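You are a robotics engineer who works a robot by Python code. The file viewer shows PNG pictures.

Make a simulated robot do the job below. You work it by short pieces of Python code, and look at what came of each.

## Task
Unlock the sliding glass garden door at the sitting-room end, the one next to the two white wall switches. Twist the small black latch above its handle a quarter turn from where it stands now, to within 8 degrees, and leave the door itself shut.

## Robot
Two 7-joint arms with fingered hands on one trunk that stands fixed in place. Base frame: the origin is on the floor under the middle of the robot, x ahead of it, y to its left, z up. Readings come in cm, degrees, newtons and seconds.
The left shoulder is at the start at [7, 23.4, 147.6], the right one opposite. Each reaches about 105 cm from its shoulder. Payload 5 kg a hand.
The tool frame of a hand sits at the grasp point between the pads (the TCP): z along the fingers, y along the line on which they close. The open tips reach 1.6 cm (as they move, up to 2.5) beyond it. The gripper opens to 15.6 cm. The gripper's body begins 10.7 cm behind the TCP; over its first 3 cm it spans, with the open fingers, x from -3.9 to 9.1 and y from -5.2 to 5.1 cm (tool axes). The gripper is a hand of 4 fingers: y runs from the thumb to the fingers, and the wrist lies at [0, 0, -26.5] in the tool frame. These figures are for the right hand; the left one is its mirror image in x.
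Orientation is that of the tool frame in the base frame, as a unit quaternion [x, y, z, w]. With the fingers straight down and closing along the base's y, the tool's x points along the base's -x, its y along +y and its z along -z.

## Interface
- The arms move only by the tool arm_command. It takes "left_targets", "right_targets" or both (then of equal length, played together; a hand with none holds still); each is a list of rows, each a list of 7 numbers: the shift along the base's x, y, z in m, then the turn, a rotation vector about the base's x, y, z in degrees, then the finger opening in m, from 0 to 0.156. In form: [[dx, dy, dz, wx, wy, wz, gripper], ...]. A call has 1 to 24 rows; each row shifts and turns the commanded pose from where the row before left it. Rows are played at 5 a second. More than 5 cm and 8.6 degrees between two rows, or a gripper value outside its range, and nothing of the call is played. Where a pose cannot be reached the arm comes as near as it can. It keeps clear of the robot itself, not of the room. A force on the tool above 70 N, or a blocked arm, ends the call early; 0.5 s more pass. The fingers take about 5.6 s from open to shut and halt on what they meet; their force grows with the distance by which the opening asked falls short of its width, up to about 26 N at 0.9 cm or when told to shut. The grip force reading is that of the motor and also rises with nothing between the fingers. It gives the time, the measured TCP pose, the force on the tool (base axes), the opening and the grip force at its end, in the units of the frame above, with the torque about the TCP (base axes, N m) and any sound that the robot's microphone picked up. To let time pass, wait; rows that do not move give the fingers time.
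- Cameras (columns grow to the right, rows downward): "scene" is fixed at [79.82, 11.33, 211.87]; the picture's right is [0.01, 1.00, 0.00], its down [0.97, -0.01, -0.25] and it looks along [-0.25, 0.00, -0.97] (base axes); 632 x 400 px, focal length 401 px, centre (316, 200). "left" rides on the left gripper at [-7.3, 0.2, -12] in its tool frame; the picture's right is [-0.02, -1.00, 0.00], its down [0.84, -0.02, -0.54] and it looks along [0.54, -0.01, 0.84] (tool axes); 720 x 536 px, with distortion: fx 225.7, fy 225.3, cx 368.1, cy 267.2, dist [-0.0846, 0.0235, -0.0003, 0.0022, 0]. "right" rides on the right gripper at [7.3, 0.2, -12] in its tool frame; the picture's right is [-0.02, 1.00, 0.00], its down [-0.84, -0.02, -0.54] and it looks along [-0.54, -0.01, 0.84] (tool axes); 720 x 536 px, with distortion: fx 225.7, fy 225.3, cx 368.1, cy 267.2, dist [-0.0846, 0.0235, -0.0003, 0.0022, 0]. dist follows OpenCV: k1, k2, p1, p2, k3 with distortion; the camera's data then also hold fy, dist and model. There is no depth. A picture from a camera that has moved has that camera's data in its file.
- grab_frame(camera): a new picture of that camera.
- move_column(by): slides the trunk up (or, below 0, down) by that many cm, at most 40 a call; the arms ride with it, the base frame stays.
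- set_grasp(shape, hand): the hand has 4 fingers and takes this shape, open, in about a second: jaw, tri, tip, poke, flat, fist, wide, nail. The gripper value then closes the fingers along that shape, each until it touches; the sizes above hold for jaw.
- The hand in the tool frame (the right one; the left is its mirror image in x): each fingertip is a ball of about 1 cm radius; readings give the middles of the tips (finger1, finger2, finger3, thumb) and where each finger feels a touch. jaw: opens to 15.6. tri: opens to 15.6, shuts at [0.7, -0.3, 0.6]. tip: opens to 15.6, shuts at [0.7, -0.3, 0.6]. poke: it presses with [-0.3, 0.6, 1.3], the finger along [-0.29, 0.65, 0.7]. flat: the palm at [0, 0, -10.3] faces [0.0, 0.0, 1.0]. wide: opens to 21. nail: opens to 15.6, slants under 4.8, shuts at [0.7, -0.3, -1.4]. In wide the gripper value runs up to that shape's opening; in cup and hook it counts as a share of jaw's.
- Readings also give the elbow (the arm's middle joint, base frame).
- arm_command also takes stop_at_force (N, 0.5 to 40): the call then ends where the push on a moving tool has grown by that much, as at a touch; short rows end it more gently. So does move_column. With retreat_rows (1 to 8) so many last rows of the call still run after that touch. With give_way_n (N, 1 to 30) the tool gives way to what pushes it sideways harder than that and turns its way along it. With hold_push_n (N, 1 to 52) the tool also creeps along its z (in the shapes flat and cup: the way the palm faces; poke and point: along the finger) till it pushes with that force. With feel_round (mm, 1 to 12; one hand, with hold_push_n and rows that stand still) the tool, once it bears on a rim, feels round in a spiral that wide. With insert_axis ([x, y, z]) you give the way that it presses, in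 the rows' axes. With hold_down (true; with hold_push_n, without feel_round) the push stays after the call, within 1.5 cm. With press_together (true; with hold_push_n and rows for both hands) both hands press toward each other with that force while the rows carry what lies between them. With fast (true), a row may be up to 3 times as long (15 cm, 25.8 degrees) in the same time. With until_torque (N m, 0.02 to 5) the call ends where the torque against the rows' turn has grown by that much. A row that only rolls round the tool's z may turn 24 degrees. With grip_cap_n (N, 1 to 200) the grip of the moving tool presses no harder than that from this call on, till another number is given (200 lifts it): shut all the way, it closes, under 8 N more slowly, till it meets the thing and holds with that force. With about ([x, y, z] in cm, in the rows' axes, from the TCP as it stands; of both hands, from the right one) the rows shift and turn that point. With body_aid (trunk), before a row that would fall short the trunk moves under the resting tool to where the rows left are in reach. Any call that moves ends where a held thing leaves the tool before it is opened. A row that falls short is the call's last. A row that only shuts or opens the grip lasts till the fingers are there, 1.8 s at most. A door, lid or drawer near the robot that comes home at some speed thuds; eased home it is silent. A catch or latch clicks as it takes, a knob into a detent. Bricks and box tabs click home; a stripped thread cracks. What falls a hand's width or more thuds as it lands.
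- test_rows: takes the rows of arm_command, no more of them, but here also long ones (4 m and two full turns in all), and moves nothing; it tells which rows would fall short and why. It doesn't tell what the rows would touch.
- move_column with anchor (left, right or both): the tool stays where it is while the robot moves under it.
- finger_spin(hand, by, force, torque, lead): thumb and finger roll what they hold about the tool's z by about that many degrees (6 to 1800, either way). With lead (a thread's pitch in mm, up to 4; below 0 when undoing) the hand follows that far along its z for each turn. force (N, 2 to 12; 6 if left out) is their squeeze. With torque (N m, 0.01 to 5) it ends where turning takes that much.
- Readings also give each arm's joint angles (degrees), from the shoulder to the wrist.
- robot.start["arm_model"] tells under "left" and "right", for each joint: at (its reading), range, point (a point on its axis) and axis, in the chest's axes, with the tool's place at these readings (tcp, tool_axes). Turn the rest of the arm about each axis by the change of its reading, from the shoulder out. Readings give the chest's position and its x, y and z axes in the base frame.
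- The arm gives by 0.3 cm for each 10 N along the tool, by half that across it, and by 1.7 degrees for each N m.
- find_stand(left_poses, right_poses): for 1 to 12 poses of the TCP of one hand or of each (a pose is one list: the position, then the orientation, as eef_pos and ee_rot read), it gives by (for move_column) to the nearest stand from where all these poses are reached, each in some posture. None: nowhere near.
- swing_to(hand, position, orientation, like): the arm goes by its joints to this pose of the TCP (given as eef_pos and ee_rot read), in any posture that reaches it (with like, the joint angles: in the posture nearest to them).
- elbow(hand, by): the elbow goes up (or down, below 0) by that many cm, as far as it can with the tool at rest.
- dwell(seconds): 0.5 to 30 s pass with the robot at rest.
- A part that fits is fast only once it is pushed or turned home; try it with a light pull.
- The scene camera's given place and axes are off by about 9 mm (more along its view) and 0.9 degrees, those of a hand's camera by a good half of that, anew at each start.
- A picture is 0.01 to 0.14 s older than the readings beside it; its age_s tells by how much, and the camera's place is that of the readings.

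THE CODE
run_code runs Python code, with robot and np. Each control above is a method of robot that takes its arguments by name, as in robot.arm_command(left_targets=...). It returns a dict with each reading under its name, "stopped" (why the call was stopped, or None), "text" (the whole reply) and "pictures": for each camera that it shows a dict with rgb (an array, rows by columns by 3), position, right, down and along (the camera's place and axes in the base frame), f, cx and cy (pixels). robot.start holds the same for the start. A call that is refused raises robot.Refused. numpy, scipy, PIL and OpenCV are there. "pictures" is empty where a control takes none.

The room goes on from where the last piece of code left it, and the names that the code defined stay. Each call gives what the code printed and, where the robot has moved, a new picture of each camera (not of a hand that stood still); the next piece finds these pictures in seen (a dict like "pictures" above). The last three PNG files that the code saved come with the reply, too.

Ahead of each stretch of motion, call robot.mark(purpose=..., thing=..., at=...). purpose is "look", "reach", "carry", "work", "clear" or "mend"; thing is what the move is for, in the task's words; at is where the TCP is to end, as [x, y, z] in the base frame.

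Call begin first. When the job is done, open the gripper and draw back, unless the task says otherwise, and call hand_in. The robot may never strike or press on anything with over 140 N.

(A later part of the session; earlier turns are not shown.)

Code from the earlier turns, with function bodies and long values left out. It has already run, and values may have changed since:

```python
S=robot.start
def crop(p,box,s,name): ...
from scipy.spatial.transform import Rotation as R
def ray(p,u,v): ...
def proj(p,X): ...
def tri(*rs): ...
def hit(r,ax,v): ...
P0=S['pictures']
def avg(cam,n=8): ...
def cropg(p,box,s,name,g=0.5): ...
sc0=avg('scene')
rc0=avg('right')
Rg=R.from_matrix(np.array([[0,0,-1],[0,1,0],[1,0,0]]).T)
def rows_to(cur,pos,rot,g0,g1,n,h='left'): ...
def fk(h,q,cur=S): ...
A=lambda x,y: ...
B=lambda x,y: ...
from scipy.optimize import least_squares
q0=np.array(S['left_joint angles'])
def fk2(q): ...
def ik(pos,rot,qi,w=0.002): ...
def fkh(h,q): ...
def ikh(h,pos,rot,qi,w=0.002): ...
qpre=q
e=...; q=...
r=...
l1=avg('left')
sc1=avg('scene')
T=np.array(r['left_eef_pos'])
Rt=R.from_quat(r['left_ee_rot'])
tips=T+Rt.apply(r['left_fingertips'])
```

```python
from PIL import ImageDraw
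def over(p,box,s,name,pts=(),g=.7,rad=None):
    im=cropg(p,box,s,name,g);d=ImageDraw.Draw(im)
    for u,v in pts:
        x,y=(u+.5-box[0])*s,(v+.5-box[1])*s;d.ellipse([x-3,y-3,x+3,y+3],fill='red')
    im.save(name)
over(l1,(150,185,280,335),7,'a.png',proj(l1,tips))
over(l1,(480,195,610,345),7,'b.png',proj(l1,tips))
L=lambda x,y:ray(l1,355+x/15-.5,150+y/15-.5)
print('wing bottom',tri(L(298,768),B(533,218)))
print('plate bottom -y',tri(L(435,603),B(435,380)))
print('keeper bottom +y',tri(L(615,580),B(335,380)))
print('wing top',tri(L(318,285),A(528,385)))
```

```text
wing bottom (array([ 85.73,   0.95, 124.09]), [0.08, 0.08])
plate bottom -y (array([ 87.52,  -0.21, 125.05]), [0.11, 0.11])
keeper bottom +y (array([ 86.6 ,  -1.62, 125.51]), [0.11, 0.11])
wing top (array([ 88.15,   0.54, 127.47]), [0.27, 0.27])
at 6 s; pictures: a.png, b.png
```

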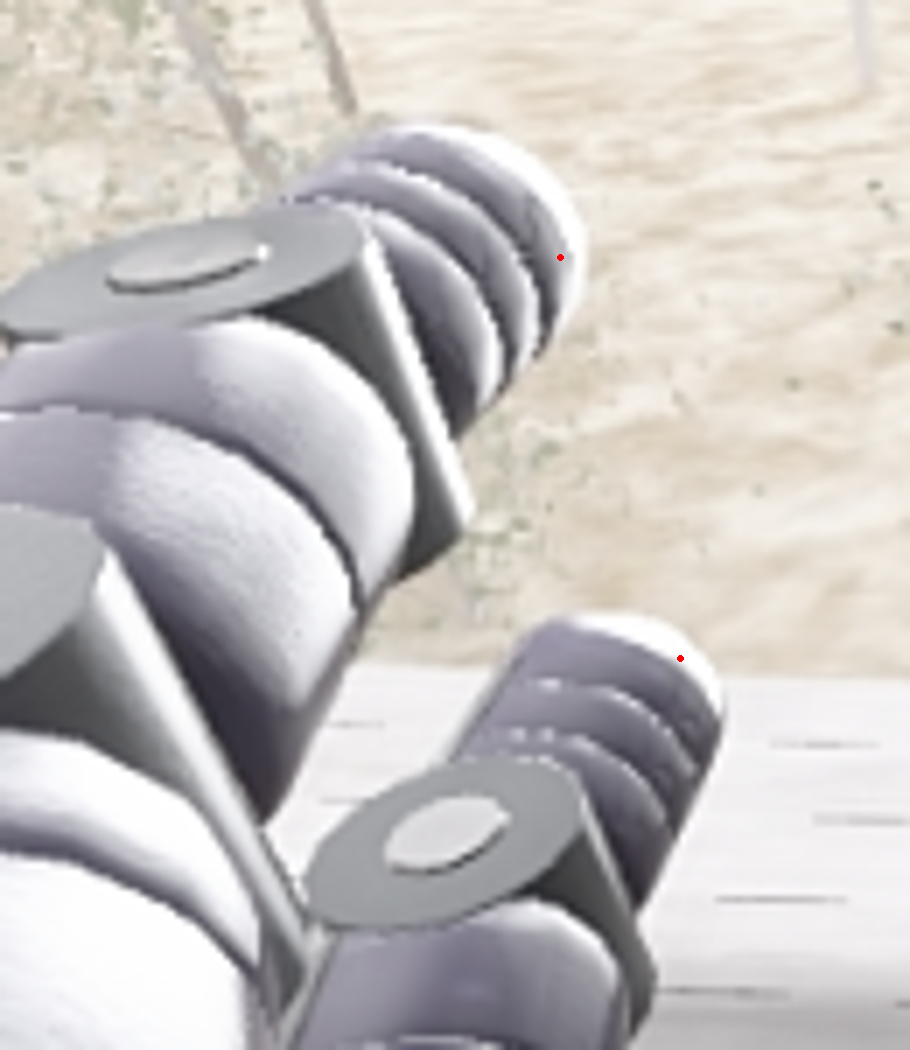

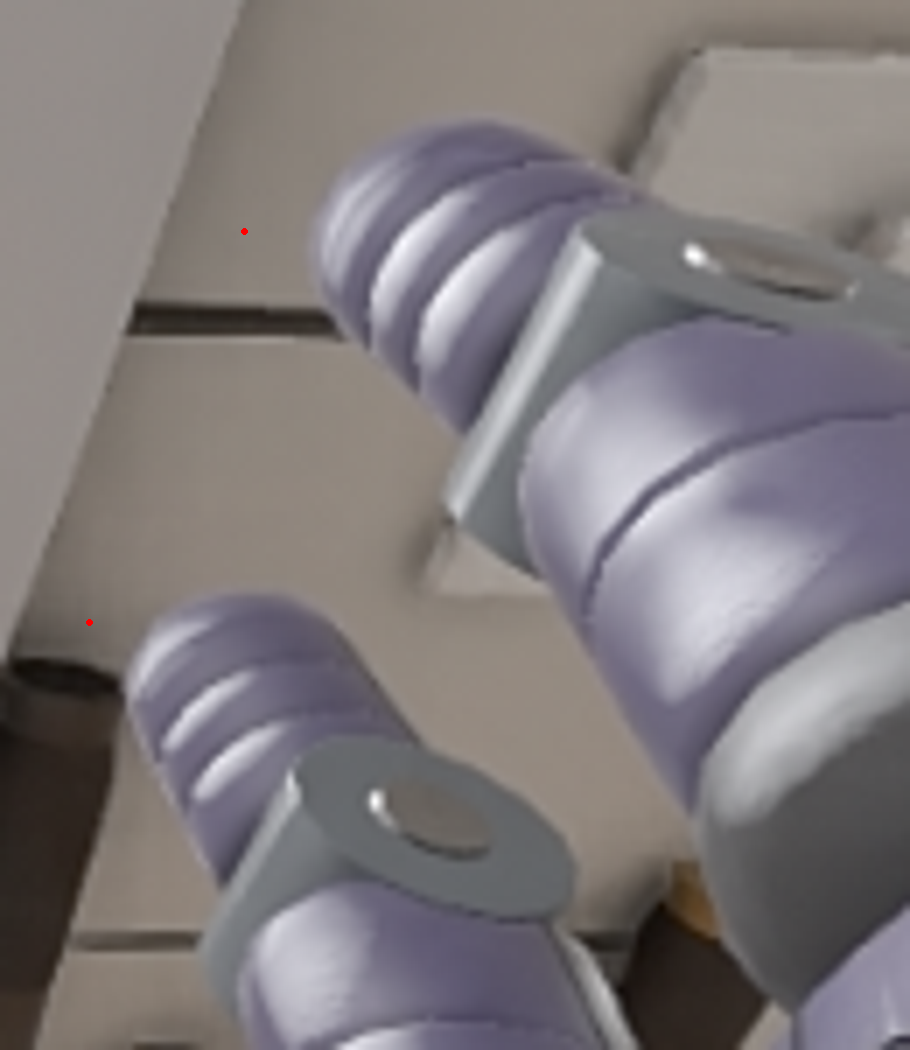

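```python
Tr=np.array(S['right_eef_pos']);Rr0=R.from_quat(S['right_ee_rot']);rt=Tr+Rr0.apply(S['right_fingertips'])
Tl=np.array(S['left_eef_pos']);Rl0=R.from_quat(S['left_ee_rot']);lt=Tl+Rl0.apply(S['left_fingertips'])
over(rc0,(190,195,290,315),8,'a.png',proj(rc0,rt),.5)
over(rc0,(455,195,555,315),8,'b.png',proj(rc0,rt),.5)
over(sc0,(100,70,460,150),4,'c.png',np.r_[proj(sc0,rt),proj(sc0,lt)])
print(proj(rc0,rt),proj(sc0,rt),proj(sc0,lt))
```

```text
[[512.39711433 221.42181891]
 [492.32480606 279.68227829]
 [247.46199962 286.09848877]
 [226.28129831 227.92656481]] [[229.27326821  95.5553402 ]
 [228.08059794 116.02425505]
 [137.30437613 117.68118391]
 [139.82481441  96.92377997]] [[437.73877488 130.50085021]
 [436.47431343 109.02180125]
 [342.20487768 108.71808746]
 [342.38798479 130.24297616]]
at 6 s; pictures: a.png, b.png, c.png
```

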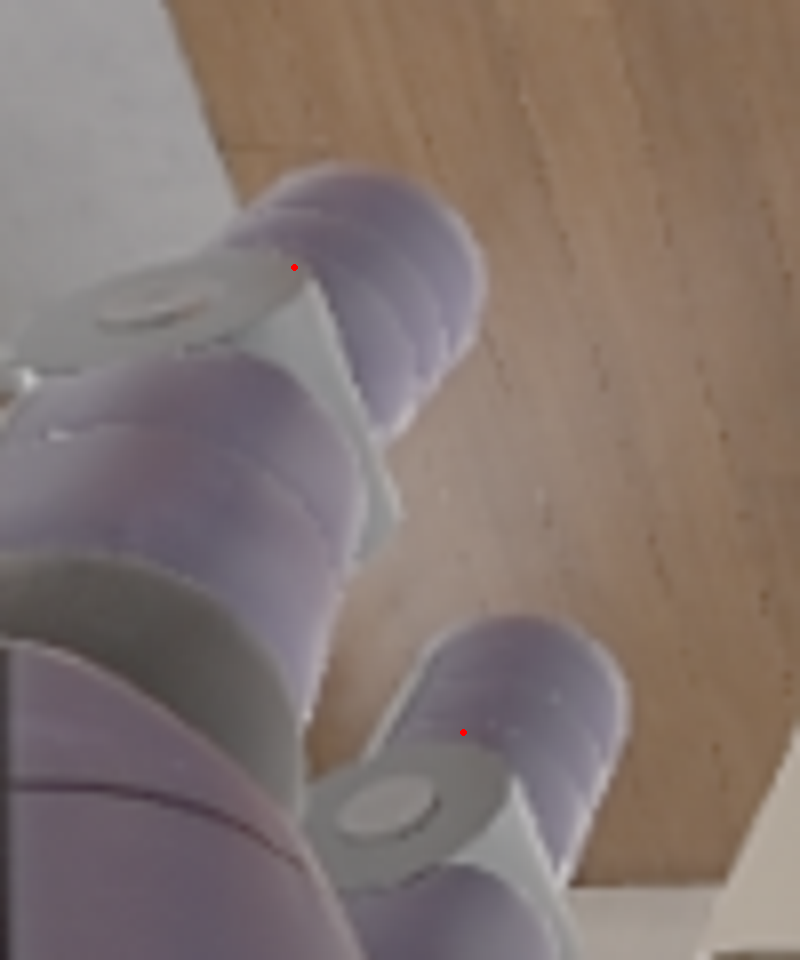

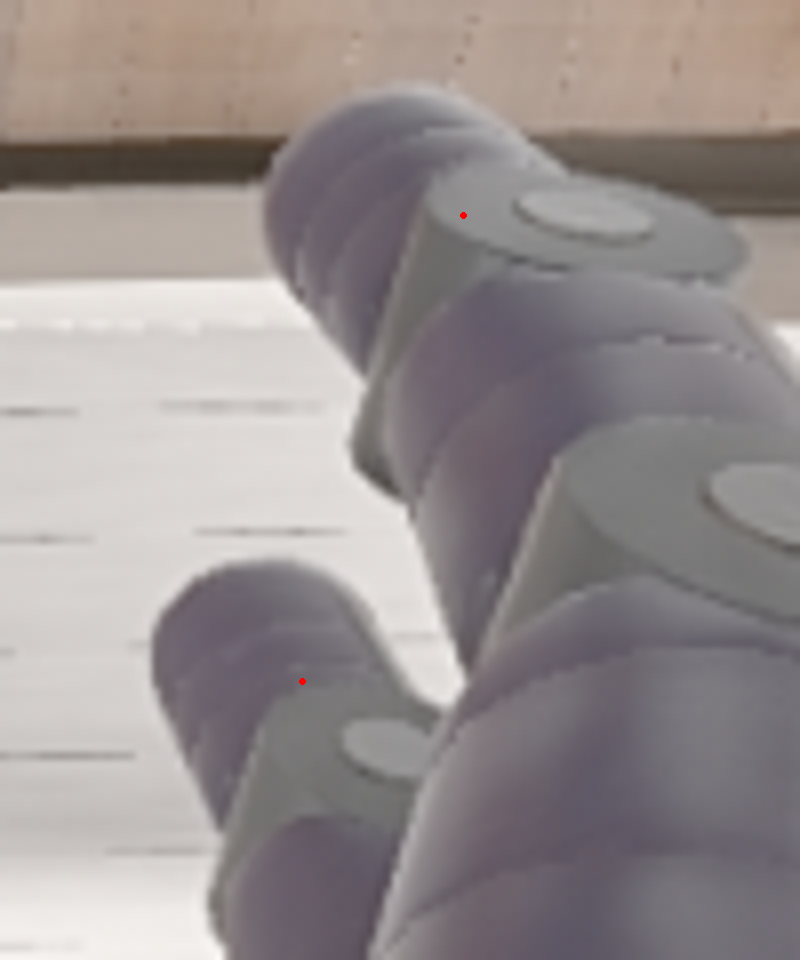

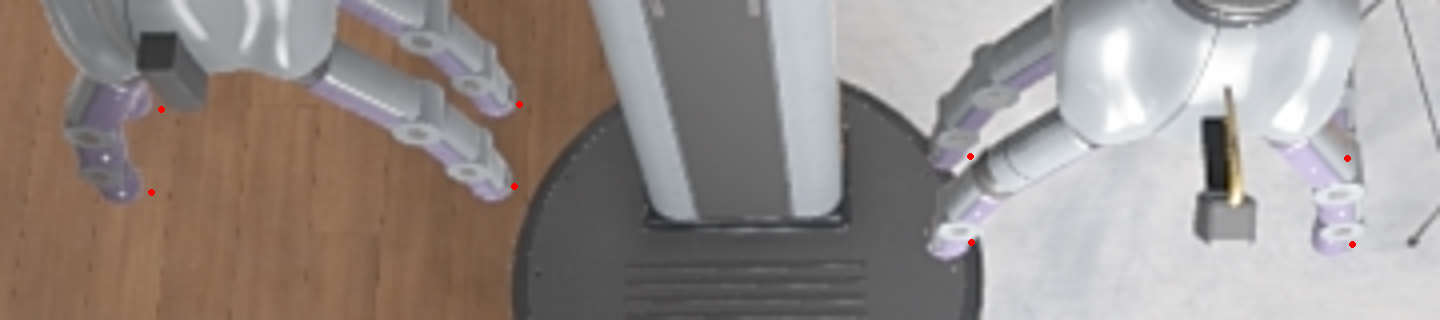

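```python
def adj(p,x):
    M=np.array([p['right'],p['down'],p['along']]).T;M2=M@R.from_rotvec(x[3:],degrees=True).as_matrix()
    q=dict(p);q['position']=p['position']+M@x[:3];q['right'],q['down'],q['along']=M2.T;return q
l0=P0['left']
pics={'s':(sc0,0),'r':(rc0,1),'l0':(l0,2),'l1':(l1,2)}
known=[('l1',tips[0],(212.4,221.2)),('l1',tips[1],(235.6,287.8)),('l1',tips[2],(515.1,294.9)),('l1',tips[3],(545.9,230.5)),
('r',rt[3],(232.6,230.5)),('r',rt[2],(253.6,284.9)),('r',rt[0],(505.1,220.9)),('r',rt[1],(488.1,278)),
('s',rt[0],(223,94.5)),('s',rt[1],(222.5,115.5)),('s',rt[2],(129.5,116.3)),('s',lt[0],(432.8,128.5)),('s',lt[3],(336.5,130)),('s',lt[2],(336.3,107.8)),
('s',tips[0],(305.5,259.8)),('s',tips[3],(220.7,259.8)),('s',tips[2],(226.2,261.5))]
a=lambda x,y:(228+x/16-.5,325+y/16-.5);b=lambda x,y:(408+x/20-.5,365+y/20-.5);l=lambda x,y:(355+x/15-.5,150+y/15-.5)
feat={'wingbot':{'l1':l(298,768),'r':b(533,218)},
'wingtop':{'l1':l(318,285),'s':a(528,385)},
'platebot-y':{'l1':l(435,603),'r':b(435,380)},
'keepbot':{'l1':l(615,580),'r':b(335,380)},
'keeptop':{'l1':l(625,365),'r':b(360,522),'s':a(325,480)},
'hplate+y':{'l1':(363,249),'r':(370+418/7-.5,270+595/7-.5),'s':a(735,575)},
'hplate-y':{'l1':(383,249.5),'r':(370+340/7-.5,270+595/7-.5)},
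'rug':{'s':(295,291),'r':(393.5,191),'l0':(412.5,83.5),'l1':(359,523)},
'red':{'s':(320.5,173),'r':(430,86.5),'l0':(386,194.5)},
'green':{'s':(252,173.5),'r':(358.5,88.5),'l0':(444,196)},
'stick':{'s':(259.5,253),'r':(364.5,161),'l0':(440.5,125)}}
def BA(verbose=True):
    names=list(feat)
    X0=np.array([tri(*[ray(pics[k][0],*uv) for k,uv in feat[n].items()])[0] for n in names])
    sig=np.r_[[.9,.9,1.5,.9,.9,.9],[.5,.5,1,.6,.6,.6],[.5,.5,1,.6,.6,.6]]
    def f(z):
        c={k:adj(p,z[6*i:6*i+6]) for k,(p,i) in pics.items()};out=[z[:18]/sig]
        for k,X,uv in known: out.append((proj(c[k],X)[0]-uv)/1.2)
        for n,X in zip(names,z[18:].reshape(-1,3)):
            for k,uv in feat[n].items(): out.append((proj(c[k],X)[0]-uv)/.6)
        return np.concatenate(out)
    s=least_squares(f,np.r_[np.zeros(18),X0.ravel()],loss='soft_l1',f_scale=2)
    sd=np.sqrt(np.diag(np.linalg.inv(s.jac.T@s.jac)))
    print(s.x[:18].reshape(3,6).round(2));print('res',s.fun[18:].round(1))
    for n,X,e in zip(names,s.x[18:].reshape(-1,3),sd[18:].reshape(-1,3)): print(n,X.round(2),e.round(2))
    return s.x[:18].reshape(3,6)
cal=BA()
```

```text
[[ 0.53 -0.47  0.41 -0.42  0.39  0.04]
 [ 0.07  0.08 -0.71  0.08 -0.29  0.44]
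 [-0.33 -0.44  2.06  0.21 -0.12 -0.28]]
res [ 0.3  0.5 -0.5 -0.4  0.2 -0.6 -0.2  0.2  0.4 -0.4 -0.5  0.4  0.2  0.5
 -0.4 -0.4 -0.  -0.2 -0.6 -0.5  0.4  0.2 -0.1  1.   0.3 -0.5  0.4 -0.1
 -0.2 -0.5  0.5  0.1 -0.4  0.2  0.   0.   0.1  0.1  0.  -0.   0.   0.
 -0.1 -0.1 -0.2 -0.1 -0.  -0.  -0.1 -0.1  0.   0.   0.1  0.1 -0.   0.
  0.  -0.   0.1 -0.1 -0.1  0.   0.1  0.2  0.2  0.4  0.5 -0.1 -0.7  0.4
  0.  -0.1 -0.   0.2 -0.6  0.2  0.4 -0.3 -0.2 -0.3 -0.1  0.3  0.2 -0.2
  0.2  0.1  0.2 -0.2 -0.3  0.2 -0.1 -0. ]
wingbot [ 87.92   1.3  123.29] [0.53 0.09 0.19]
wingtop [ 88.2    1.3  127.07] [0.19 0.08 0.1 ]
platebot-y [8.9980e+01 1.1000e-01 1.2419e+02] [0.51 0.1  0.17]
keepbot [ 89.09  -1.33 124.65] [0.47 0.1  0.15]
keeptop [ 89.37  -1.3  126.33] [0.19 0.08 0.11]
hplate+y [ 92.16   2.67 114.1 ] [0.24 0.12 0.17]
hplate-y [ 92.17  -0.58 114.07] [0.73 0.13 0.41]
rug [73.88  2.65  0.96] [0.65 0.44 2.14]
red [19.29 15.58 27.36] [0.5  0.51 1.99]
green [ 19.37 -17.22  27.47] [0.49 0.47 2.13]
stick [ 54.33 -16.02   1.4 ] [0.56 0.54 2.36]
at 6 s; pictures: none, as the robot has not moved
```

```python
robot.mark(purpose="reach",thing="small black latch above the door handle",at=[80,1.6,124.5])
r=robot.set_grasp(shape='tip',hand='left');print(r['left_fingertips'])
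r=robot.arm_command(left_targets=rows_to(r,[80,1.6,124.5],Rg,.156,.022,22))
def show(r): print('\n'.join(x for x in r['text'].split('\n') if not x.startswith(('right_','chest','trunk'))))
show(r)
```

```text
[[-2.18, 8.74, 0.59], [2.16, 8.83, 0.61], [2.18, -8.78, 0.6], [-2.15, -8.81, 0.62]]
time_s: 12.2
left_eef_pos: [79.99, 1.72, 124.68]
left_ee_rot: [0.0, 0.704, 0.001, 0.71]
left_contact_force: [0.7, -0.2, 0.4]
left_wrist_torque: [-0.01, -0.01, 0.01]
left_opening: 2.31
left_finger_force: 0.0
left_shape: tip
left_fingertips: [[-2.23, 1.85, 0.44], [2.22, 1.91, 0.51], [2.22, -1.94, 0.51], [-2.19, -1.7, 0.48]]
left_joint angles: [59.5, 35.1, -92.6, 94.1, -36.1, -65.3, -159.4]
left_elbow: [33.4, 40.87, 131.87]
left joints allow a turn about the tool's z of: [40.0, -350.0]
at 12 s; pictures: scene, left
```

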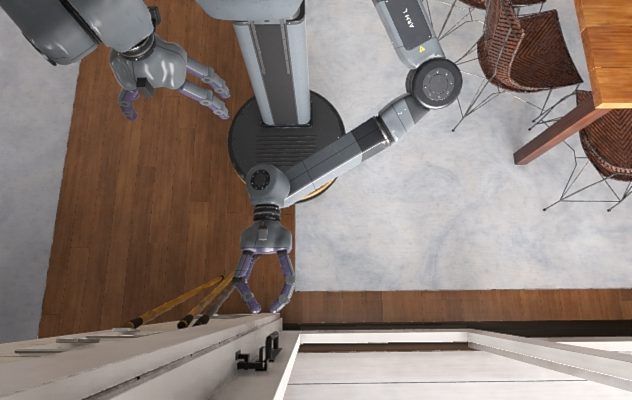

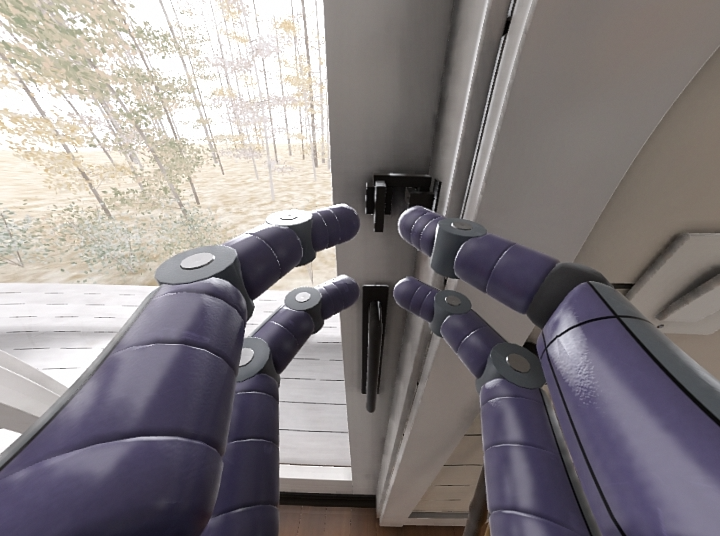

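```python
r2=r;l2=avg('left');sc2=avg('scene');rc2=avg('right')
def tipsof(r): return np.array(r['left_eef_pos'])+R.from_quat(r['left_ee_rot']).apply(r['left_fingertips'])
t2=tipsof(r2)
over(l2,(330,160,450,250),10,'a.png',proj(adj(l2,cal[2]),t2),.5)
over(sc2,(220,240,310,380),8,'b.png',proj(adj(sc2,cal[0]),t2),.6)
over(l2,(320,195,440,320),8,'c.png',proj(adj(l2,cal[2]),t2),.5)
```

```text
at 12 s; pictures: a.png, b.png, c.png
```

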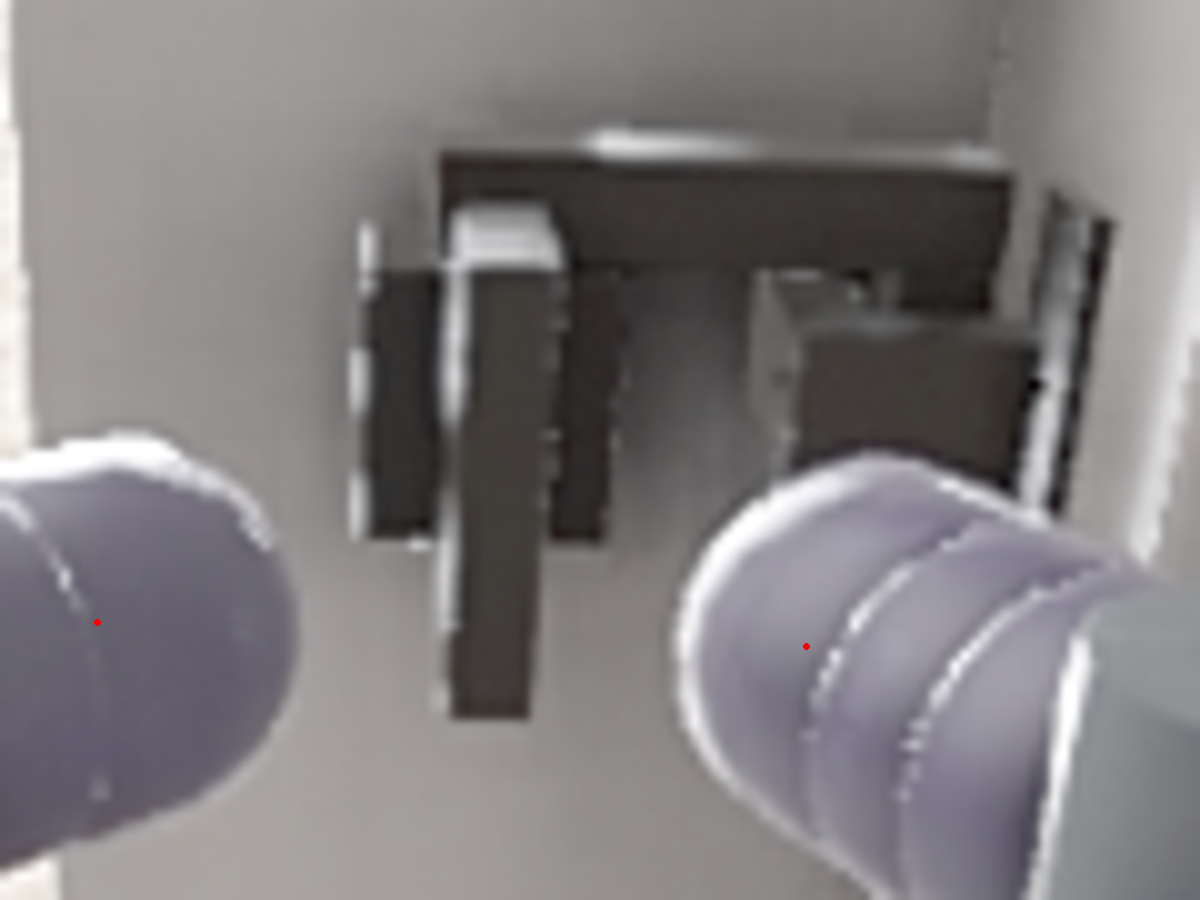

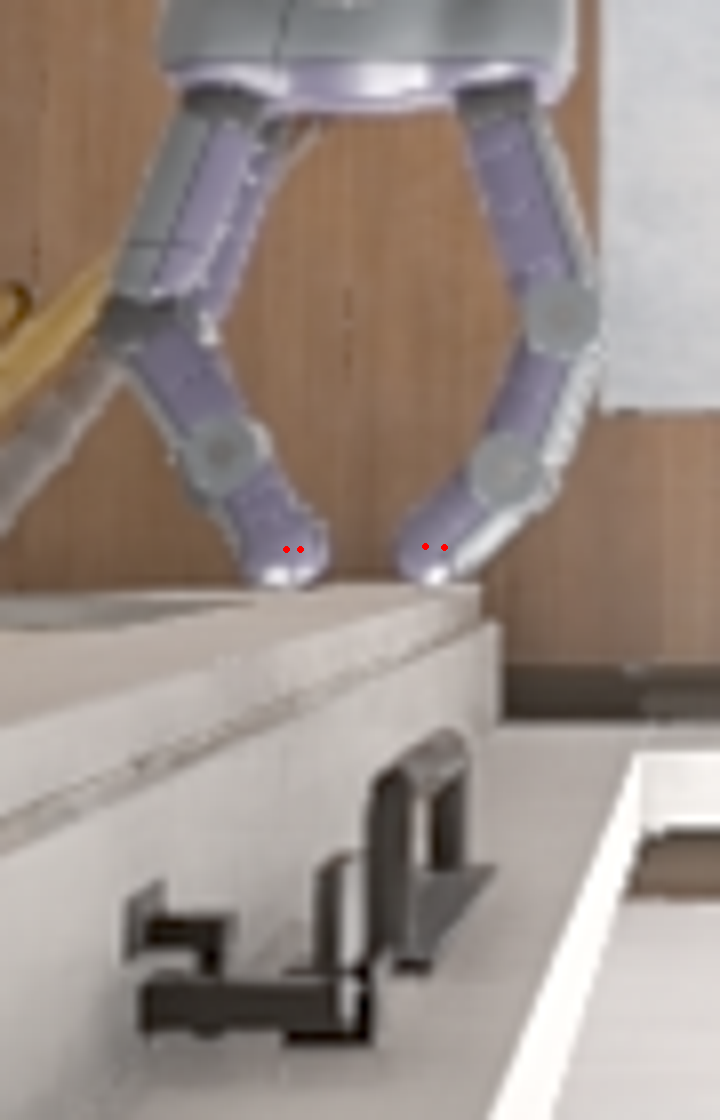

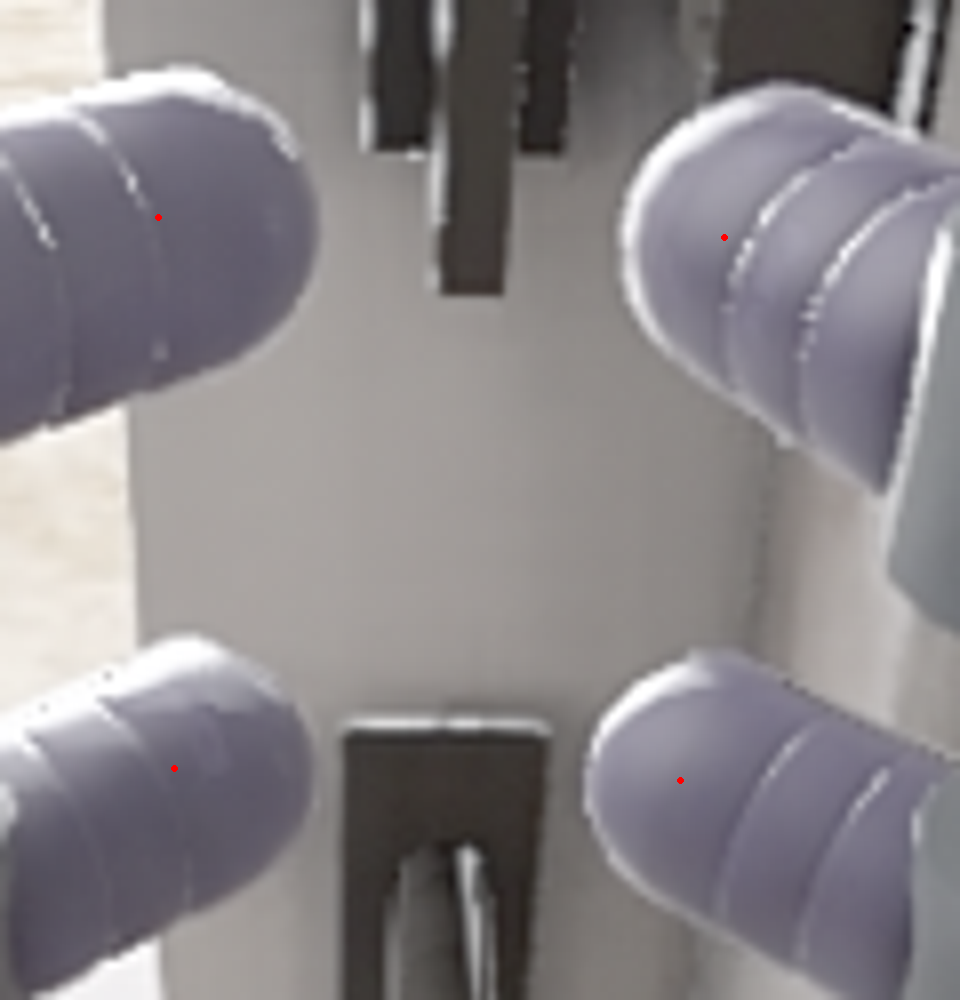

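```python
pics['l2']=(l2,2)
m=lambda x,y:(330+x/10-.5,160+y/10-.5);c_=lambda x,y:(320+x/8-.5,195+y/8-.5)
known+=[('l2',t2[0],c_(168,219)),('l2',t2[3],c_(772,234)),('l2',t2[1],c_(187,761)),('l2',t2[2],c_(713,778))]
feat['wingbot']['l2']=m(490,718);feat['wingtop']['l2']=m(516,268);feat['platebot-y']['l2']=m(606,545);feat['keeptop']['l2']=m(805,335)
feat['hplate+y']['l2']=c_(342,730);feat['hplate-y']['l2']=c_(550,734)
feat['platebot+y']={'l2':m(366,540),'l1':l(170,600)}
feat['platetop+y']={'l2':m(372,270),'l1':l(168,318),'s':a(612,575)}
feat['hook0']={'l2':m(441,152),'l1':l(258,180)}
feat['hook1']={'l2':m(1015,175),'l1':l(855,200),'s':a(152,607)}
feat['kplate']={'l2':m(1115,222),'l1':l(930,240),'s':a(122,437)}
cal=BA()
L2=adj(l2,cal[2]);SC=adj(sc0,cal[0])
for xy in[(468,268),(565,270),(449,718),(531,719)]: print(hit(ray(L2,*m(*xy)),0,88.2))
print('jamb edges at z=125');
im=cropg(sc0,(140,305,290,400),7,'a.png',1);d=ImageDraw.Draw(im)
for x in range(82,93):
    for y in range(-6,0):
        u,v=proj(SC,np.array([x,y,125.]))[0];X,Y=(u+.5-140)*7,(v+.5-305)*7;d.ellipse([X-2,Y-2,X+2,Y+2],fill='red' if y!=-4 else 'blue')
im.save('a.png')
im=cropg(l2,(400,0,600,260),4,'b.png',.7);d=ImageDraw.Draw(im)
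for x,y,col in[(92.4,-3.7,'red'),(86.5,-3.7,'blue'),(84,-4.7,'green')]:
    for z in range(118,140):
        u,v=proj(L2,np.array([x,y,z]))[0];X,Y=(u+.5-400)*4,(v+.5)*4;d.ellipse([X-2,Y-2,X+2,Y+2],fill=col)
im.save('b.png')
```

```text
[[ 1.03  0.04  0.61 -0.04 -0.    0.11]
 [ 0.14  0.11 -0.7   0.18 -0.49  0.36]
 [-0.61 -0.51  2.1  -0.14  0.6  -0.27]]
res [ 0.7  0.  -0.2 -0.4  0.8 -1.   0.9  0.4  0.4 -0.5 -0.6  0.3  0.2  0.6
 -0.3 -0.2  0.1 -0.1 -0.6 -0.4  0.7  0.5  0.2  0.6  0.3 -0.7  0.4 -0.3
  0.2 -0.2  0.7  0.4 -0.   0.7  1.1 -0.3 -2.6  0.3  0.1  0.7 -1.9  0.1
  0.4  0.1  0.1  0.  -0.2 -0.   0.5  0.3 -0.2 -0.1 -0.4 -0.2 -0.5  0.2
 -0.1 -0.2  0.3 -0.2 -0.  -0.  -0.  -0.   0.3  0.3  0.2 -0.2 -0.2  0.
 -0.2 -0.3  0.  -0.2  0.1 -0.1 -0.4  0.1 -0.2  0.1  0.1  0.  -0.   0.5
 -0.1  0.2  0.6 -0.4 -0.7  0.3 -0.1 -0.4  0.2  0.2 -1.2  0.3  0.6 -0.4
 -0.4 -0.5 -0.1  0.3  0.1 -0.   0.   0.3  0.3 -0.3 -0.5  0.4 -0.2 -0.
 -0.2 -0.   0.3  0.  -0.4  0.4  1.1 -0.6  0.6  0.1  0.3 -0.1 -0.5  0.1
 -0.1 -0.4 -0.3  0.5 -0.7 -0.2 -0.3 -0.2  0.6  0.3  0.3 -0. ]
wingbot [ 87.8    1.21 123.21] [0.41 0.06 0.17]
wingtop [ 88.07   1.22 126.95] [0.17 0.05 0.06]
platebot-y [8.9950e+01 5.0000e-02 1.2404e+02] [0.42 0.07 0.15]
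keepbot [ 89.02  -1.41 124.54] [0.43 0.09 0.15]
keeptop [ 89.24  -1.38 126.22] [0.16 0.06 0.07]
hplate+y [ 91.93   2.49 114.08] [0.19 0.07 0.15]
hplate-y [ 92.06  -0.75 113.98] [0.44 0.09 0.31]
rug [72.93  1.87  3.48] [0.41 0.32 1.85]
red [19.45 14.59 30.26] [0.4  0.34 1.63]
green [ 19.62 -17.52  30.83] [0.38 0.43 1.64]
stick [ 53.74 -16.53   4.61] [0.36 0.48 1.96]
platebot+y [ 89.86   2.3  124.04] [1.01 0.06 0.33]
platetop+y [ 90.37   2.33 126.34] [0.18 0.06 0.07]
hook0 [ 90.08   1.74 127.45] [2.08 0.09 0.36]
hook1 [ 90.53  -3.31 127.39] [0.17 0.07 0.07]
kplate [ 88.58  -3.64 127.4 ] [0.17 0.07 0.06]
[ 88.2    1.57 126.9 ]
[ 88.2    0.8  126.91]
[ 88.2    1.53 123.02]
[ 88.2    0.8  123.03]
jamb edges at z=125
at 12 s; pictures: a.png, b.png
```

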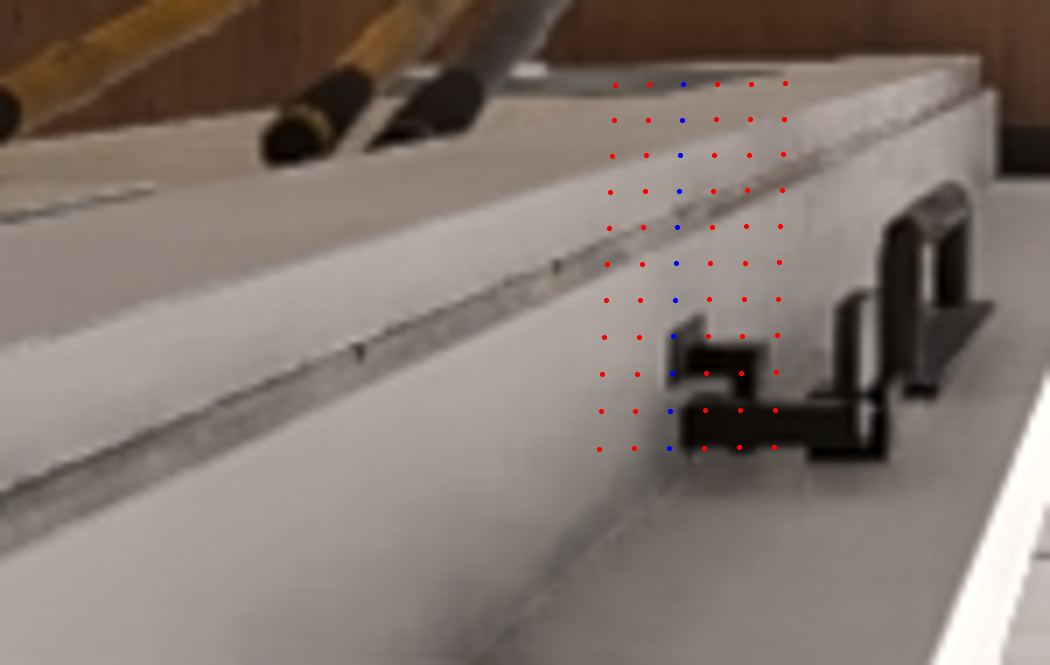

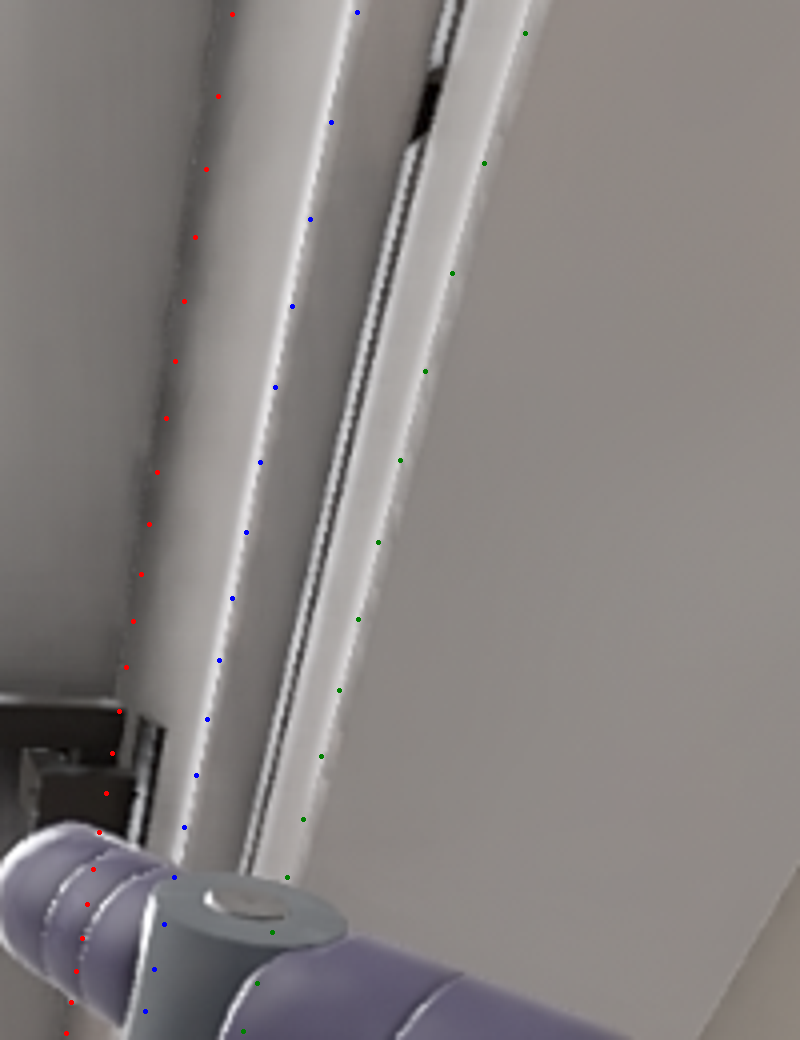

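```python
Rq=R.from_rotvec([0,0,-10],degrees=True)*Rg
pm=np.array([2.22,-.05,.5]);G=np.array([88.95,1.2,125.95]);AX=np.array([89,1.2,125.1])
Tg=G-Rq.apply(pm);Tp=Tg-[2.4,0,0];print(Tg,Tp)
rows=rows_to(r,Tp,Rq,.022,.017,8)
for w in rows: w[6]=.017
print(robot.test_rows(left_targets=rows+[[.024,0,0,0,0,0,.017]]+[[0,.003,-.003,-9.5,0,0,.017]]*10+[[-.12,0,0,0,0,0,.03]])['text'])
robot.mark(purpose="reach",thing="small black latch above the door handle",at=[float(x) for x in Tg])
r=robot.arm_command(left_targets=rows,stop_at_force=5);show(r)
r3=r;l3=avg('left');sc3=avg('scene');t3=tipsof(r3);print(t3)
wing=np.array([[88.1,y,z] for y in(.82,1.58) for z in(123.15,126.95)])
over(l3,(310,190,460,340),7,'a.png',proj(adj(l3,cal[2]),np.r_[t3,wing]),.5)
over(sc3,(215,280,305,385),10,'b.png',proj(adj(sc3,cal[0]),np.r_[t3,wing]),.6)
```

```text
[ 88.46627853   1.33606448 128.17      ] [ 86.06627853   1.33606448 128.17      ]
every row is in reach
left fingertips at the last pose, as now bent (base frame): [[77.2, 6.4, 123.1], [77.2, 2.0, 123.5], [76.5, 2.3, 127.2], [76.6, 6.7, 126.6]]
time_s: 15.4
left_eef_pos: [86.04, 1.29, 127.86]
left_ee_rot: [0.062, 0.705, -0.061, 0.703]
left_contact_force: [0.0, 0.7, -0.5]
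left_wrist_torque: [0.02, 0.03, 0.01]
left_opening: 1.71
left_finger_force: 0.0
left_shape: tip
left_fingertips: [[-2.16, 1.82, 0.68], [2.16, 1.79, 0.72], [2.24, -1.82, 0.74], [-2.21, -1.71, 0.61]]
left_joint angles: [64.7, 36.7, -91.0, 87.4, -36.8, -46.3, -155.6]
left_elbow: [34.06, 41.73, 134.81]
left joints allow a turn about the tool's z of: [50.0, -240.0]
[[ 87.03109859   2.96094799 130.02010565]
 [ 87.05364297   2.9316207  125.69997467]
 [ 86.44717101  -0.62702965 125.61571636]
 [ 86.35021229  -0.50352437 130.06620458]]
at 15 s; pictures: scene, left, a.png, b.png
```

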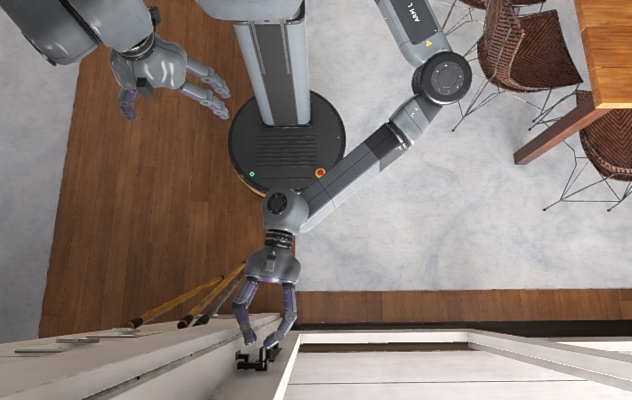

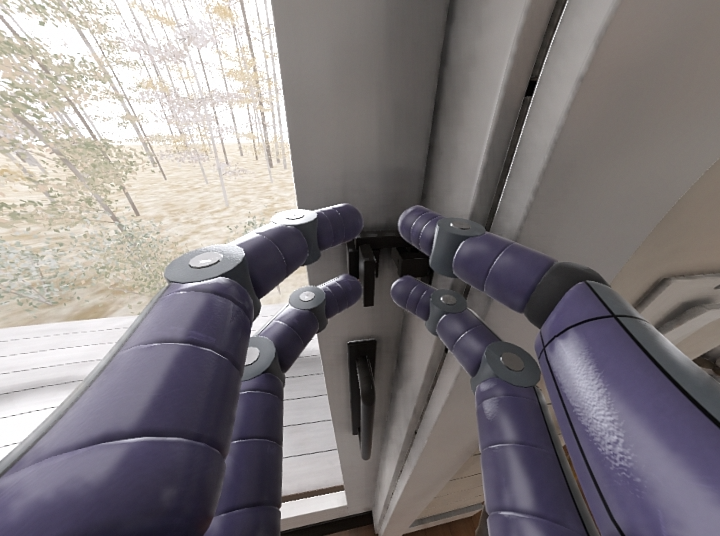

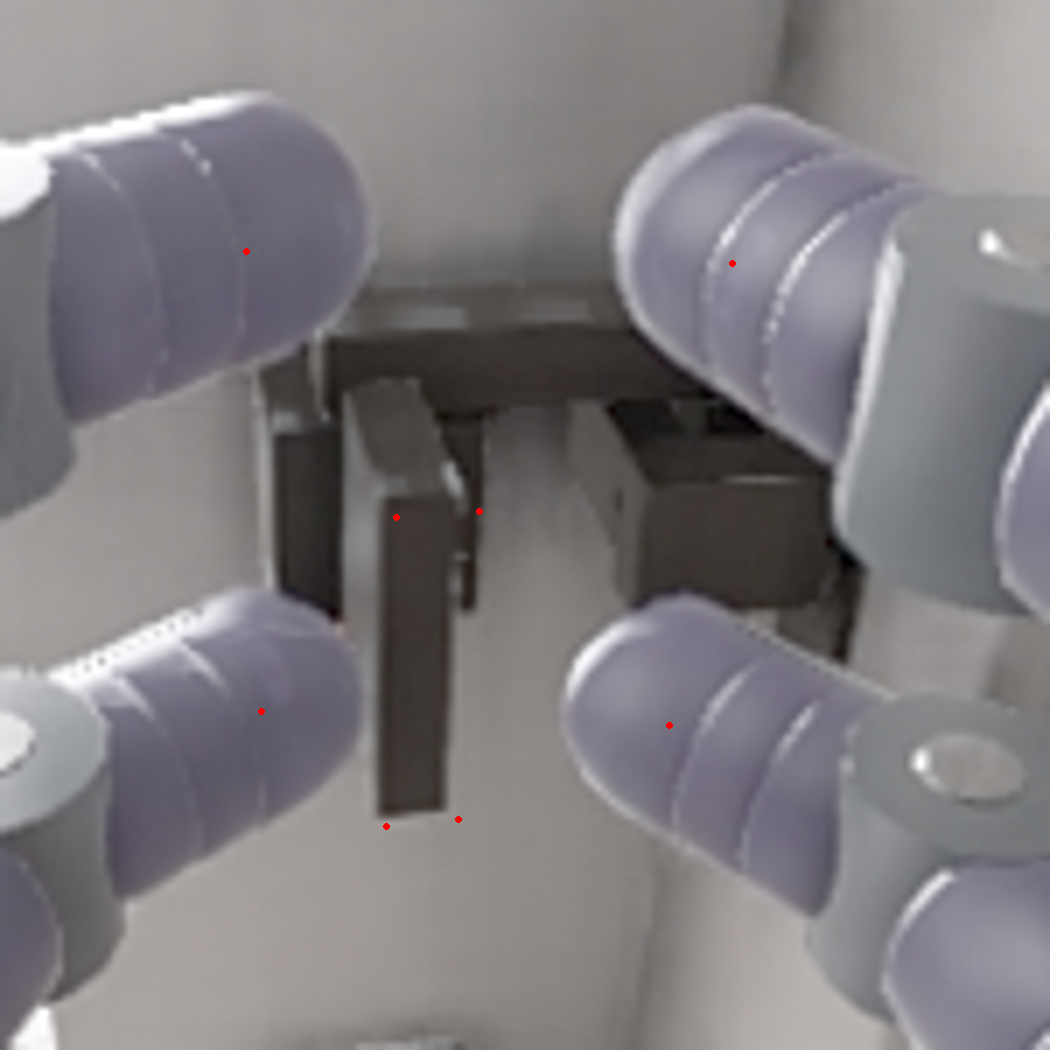

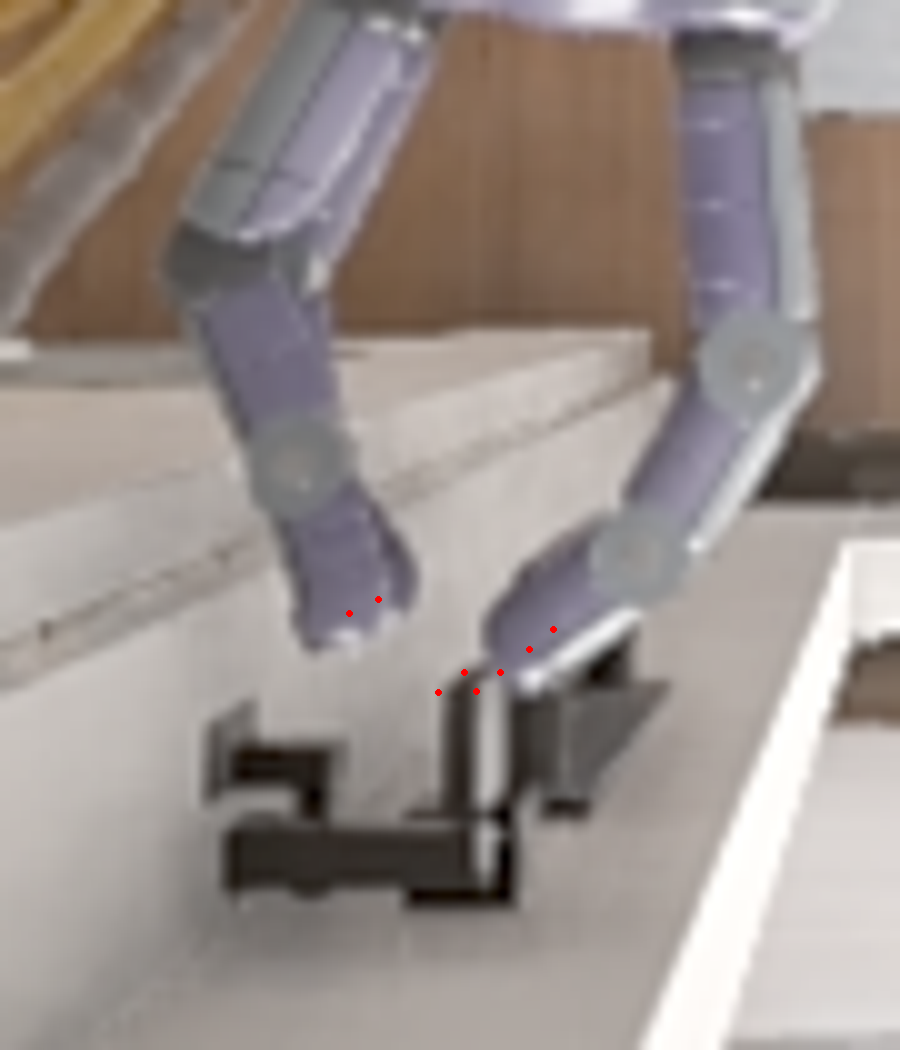

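```python
pics['l3']=(l3,2);n_=lambda x,y:(310+x/7-.5,190+y/7-.5)
feat['wingbot']['l3']=n_(411,814);feat['wingtop']['l3']=n_(422,496);feat['keeptop']['l3']=n_(642,484);feat['platetop+y']['l3']=n_(272,433);feat['platebot-y']['l3']=n_(476,610);feat['hook0']['l3']=n_(327,338)
known+=[('l3',t3[0],n_(238,225)),('l3',t3[3],n_(748,238)),('l3',t3[1],n_(253,700)),('l3',t3[2],n_(677,706)),('s',t3[3],(215+34.5-.5,280+60.8-.5)),('s',t3[0],(215+53-.5,280+64.3-.5))]
cal=BA()
print(robot.grab_frame(camera='left')['text'][:600])
```

```text
[[ 1.   -0.03  0.13 -0.16  0.06  0.06]
 [ 0.16  0.11 -0.73  0.16 -0.57  0.44]
 [-0.57 -0.44  2.13 -0.05  0.47 -0.41]]
res [ 0.6 -1.2 -0.4 -1.3  1.1 -1.3  1.4 -0.2  0.6 -0.4 -0.3  0.3  0.1  0.3
 -0.4 -0.5  0.3 -0.1 -0.3 -0.5  1.3  0.3 -0.7  0.6 -0.  -0.8  0.1 -0.3
 -0.1 -0.9  0.8 -0.4  0.  -0.1  1.  -1.4 -2.6 -0.6 -0.   0.  -1.9 -0.4
  1.   2.2 -1.8  2.2  0.9  0.7 -0.9  1.8  0.4 -0.8 -0.1 -0.8  0.3  0.9
 -0.2  0.3 -1.  -0.7  0.6  0.1  0.5  0.5 -0.1  0.7 -1.2 -0.9  0.6  0.5
 -0.5  1.  -0.9  0.7 -0.7 -0.9  0.7  0.3  0.1  0.1  0.2  0.1  0.1  0.7
  0.5  0.  -0.   0.7 -1.5 -0.6  1.4  0.2  0.3  0.2  0.2 -0.5 -0.4  0.
 -0.3 -0.3  0.4  0.3  0.3  0.1 -0.2 -0.1  0.3 -0.4 -0.8 -0.2  0.2 -0.3
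 -0.4 -0.1 -1.   0.1  0.6 -0.5 -0.3 -0.8 -0.   0.2  0.1 -0.   0.1  0.2
  0.3 -0.3 -0.5  0.2 -0.1 -0.1 -0.4 -0.   0.6  0.  -1.1 -0.6  1.  -0.8
  0.9  1.2  0.7  1.2 -0.5 -0.3 -0.5  0.8  0.7 -0.2 -0.5 -0.5  0.2  0.8
 -0.9 -0.3 -0.7 -0.4  1.1  0.6  0.  -0.2]
wingbot [ 88.43   1.23 122.92] [0.14 0.05 0.1 ]
wingtop [ 88.46   1.25 126.85] [0.11 0.04 0.07]
platebot-y [9.0880e+01 3.0000e-02 1.2372e+02] [0.18 0.05 0.11]
keepbot [ 89.38  -1.41 124.42] [0.42 0.09 0.15]
keeptop [ 89.63  -1.36 126.1 ] [0.11 0.05 0.07]
hplate+y [ 92.28   2.52 113.81] [0.16 0.07 0.14]
hplate-y [ 92.28  -0.75 113.82] [0.45 0.09 0.32]
rug [73.36  1.9   1.36] [0.4  0.32 1.85]
red [19.39 14.82 29.2 ] [0.39 0.33 1.61]
green [ 19.48 -17.59  29.44] [0.37 0.44 1.62]
stick [ 53.97 -16.62   2.64] [0.35 0.49 1.94]
platebot+y [ 89.71   2.34 124.05] [1.   0.06 0.33]
platetop+y [ 90.81   2.4  126.25] [0.14 0.04 0.07]
hook0 [ 91.16   1.77 127.22] [0.21 0.05 0.08]
hook1 [ 90.83  -3.35 127.31] [0.14 0.06 0.07]
kplate [ 88.87  -3.69 127.32] [0.14 0.06 0.06]
taken
at 15 s; pictures: none, as the robot has not moved
```

```python
robot.mark(purpose="reach",thing="small black latch above the door handle",at=[88.6,1.4,127.95])
r=robot.arm_command(left_targets=[[.0255/5,.0012/5,.001/5,0,0,0,.017]]*5,stop_at_force=4);show(r)
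if r['stopped'] is None:
    r=robot.arm_command(left_targets=[[0,0,0,0,0,0,0.0]]*2);show(r)
r4=r;l4=avg('left');sc4=avg('scene');t4=tipsof(r4);print(t4)
wing=np.array([[88.45,y,z] for y in(.87,1.62) for z in(122.95,126.85)])
over(l4,(310,210,460,360),7,'a.png',proj(adj(l4,cal[2]),np.r_[t4,wing]),.5)
over(sc4,(215,280,305,385),10,'b.png',proj(adj(sc4,cal[0]),np.r_[t4,wing]),.6)
```

```text
time_s: 16.8
left_eef_pos: [88.59, 1.31, 128.08]
left_ee_rot: [0.062, 0.705, -0.061, 0.704]
left_contact_force: [0.3, 0.3, -0.2]
left_wrist_torque: [0.01, -0.02, 0.01]
left_opening: 1.71
left_finger_force: 0.1
left_shape: tip
left_fingertips: [[-2.16, 1.82, 0.68], [2.16, 1.79, 0.72], [2.24, -1.82, 0.74], [-2.21, -1.71, 0.61]]
left_joint angles: [65.6, 34.3, -90.5, 82.1, -37.1, -43.4, -154.2]
left_elbow: [35.27, 40.54, 134.57]
left joints allow a turn about the tool's z of: [50.0, -240.0]
time_s: 18.3
left_eef_pos: [88.55, 1.31, 128.06]
left_ee_rot: [0.062, 0.705, -0.061, 0.703]
left_contact_force: [-0.3, 0.5, -0.5]
left_mean force: [0.15, 0.16, 0.0]
left_wrist_torque: [-0.05, -0.02, 0.0]
left_opening: 0.15
left_finger_force: 2.7
left_shape: tip
left_fingertips: [[-2.19, 0.8, 0.59], [2.18, 1.2, 0.66], [2.13, -1.22, 0.65], [-2.23, -0.88, 0.6]]
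left_touch: [-, [2.26, 0.39, 0.83], [2.13, -0.36, 0.49], -]
left_joint angles: [65.5, 34.3, -90.5, 82.2, -37.1, -43.4, -154.3]
left_elbow: [35.27, 40.54, 134.57]
left joints allow a turn about the tool's z of: [50.0, -240.0]
[[ 8.92756810e+01  1.99195459e+00  1.30249184e+02]
 [ 8.94021955e+01  2.38099466e+00  1.25879465e+02]
 [ 8.89728678e+01 -6.95605422e-04  1.25926679e+02]
 [ 8.89943350e+01  3.35603410e-01  1.30287200e+02]]
at 18 s; pictures: scene, left, a.png, b.png
```

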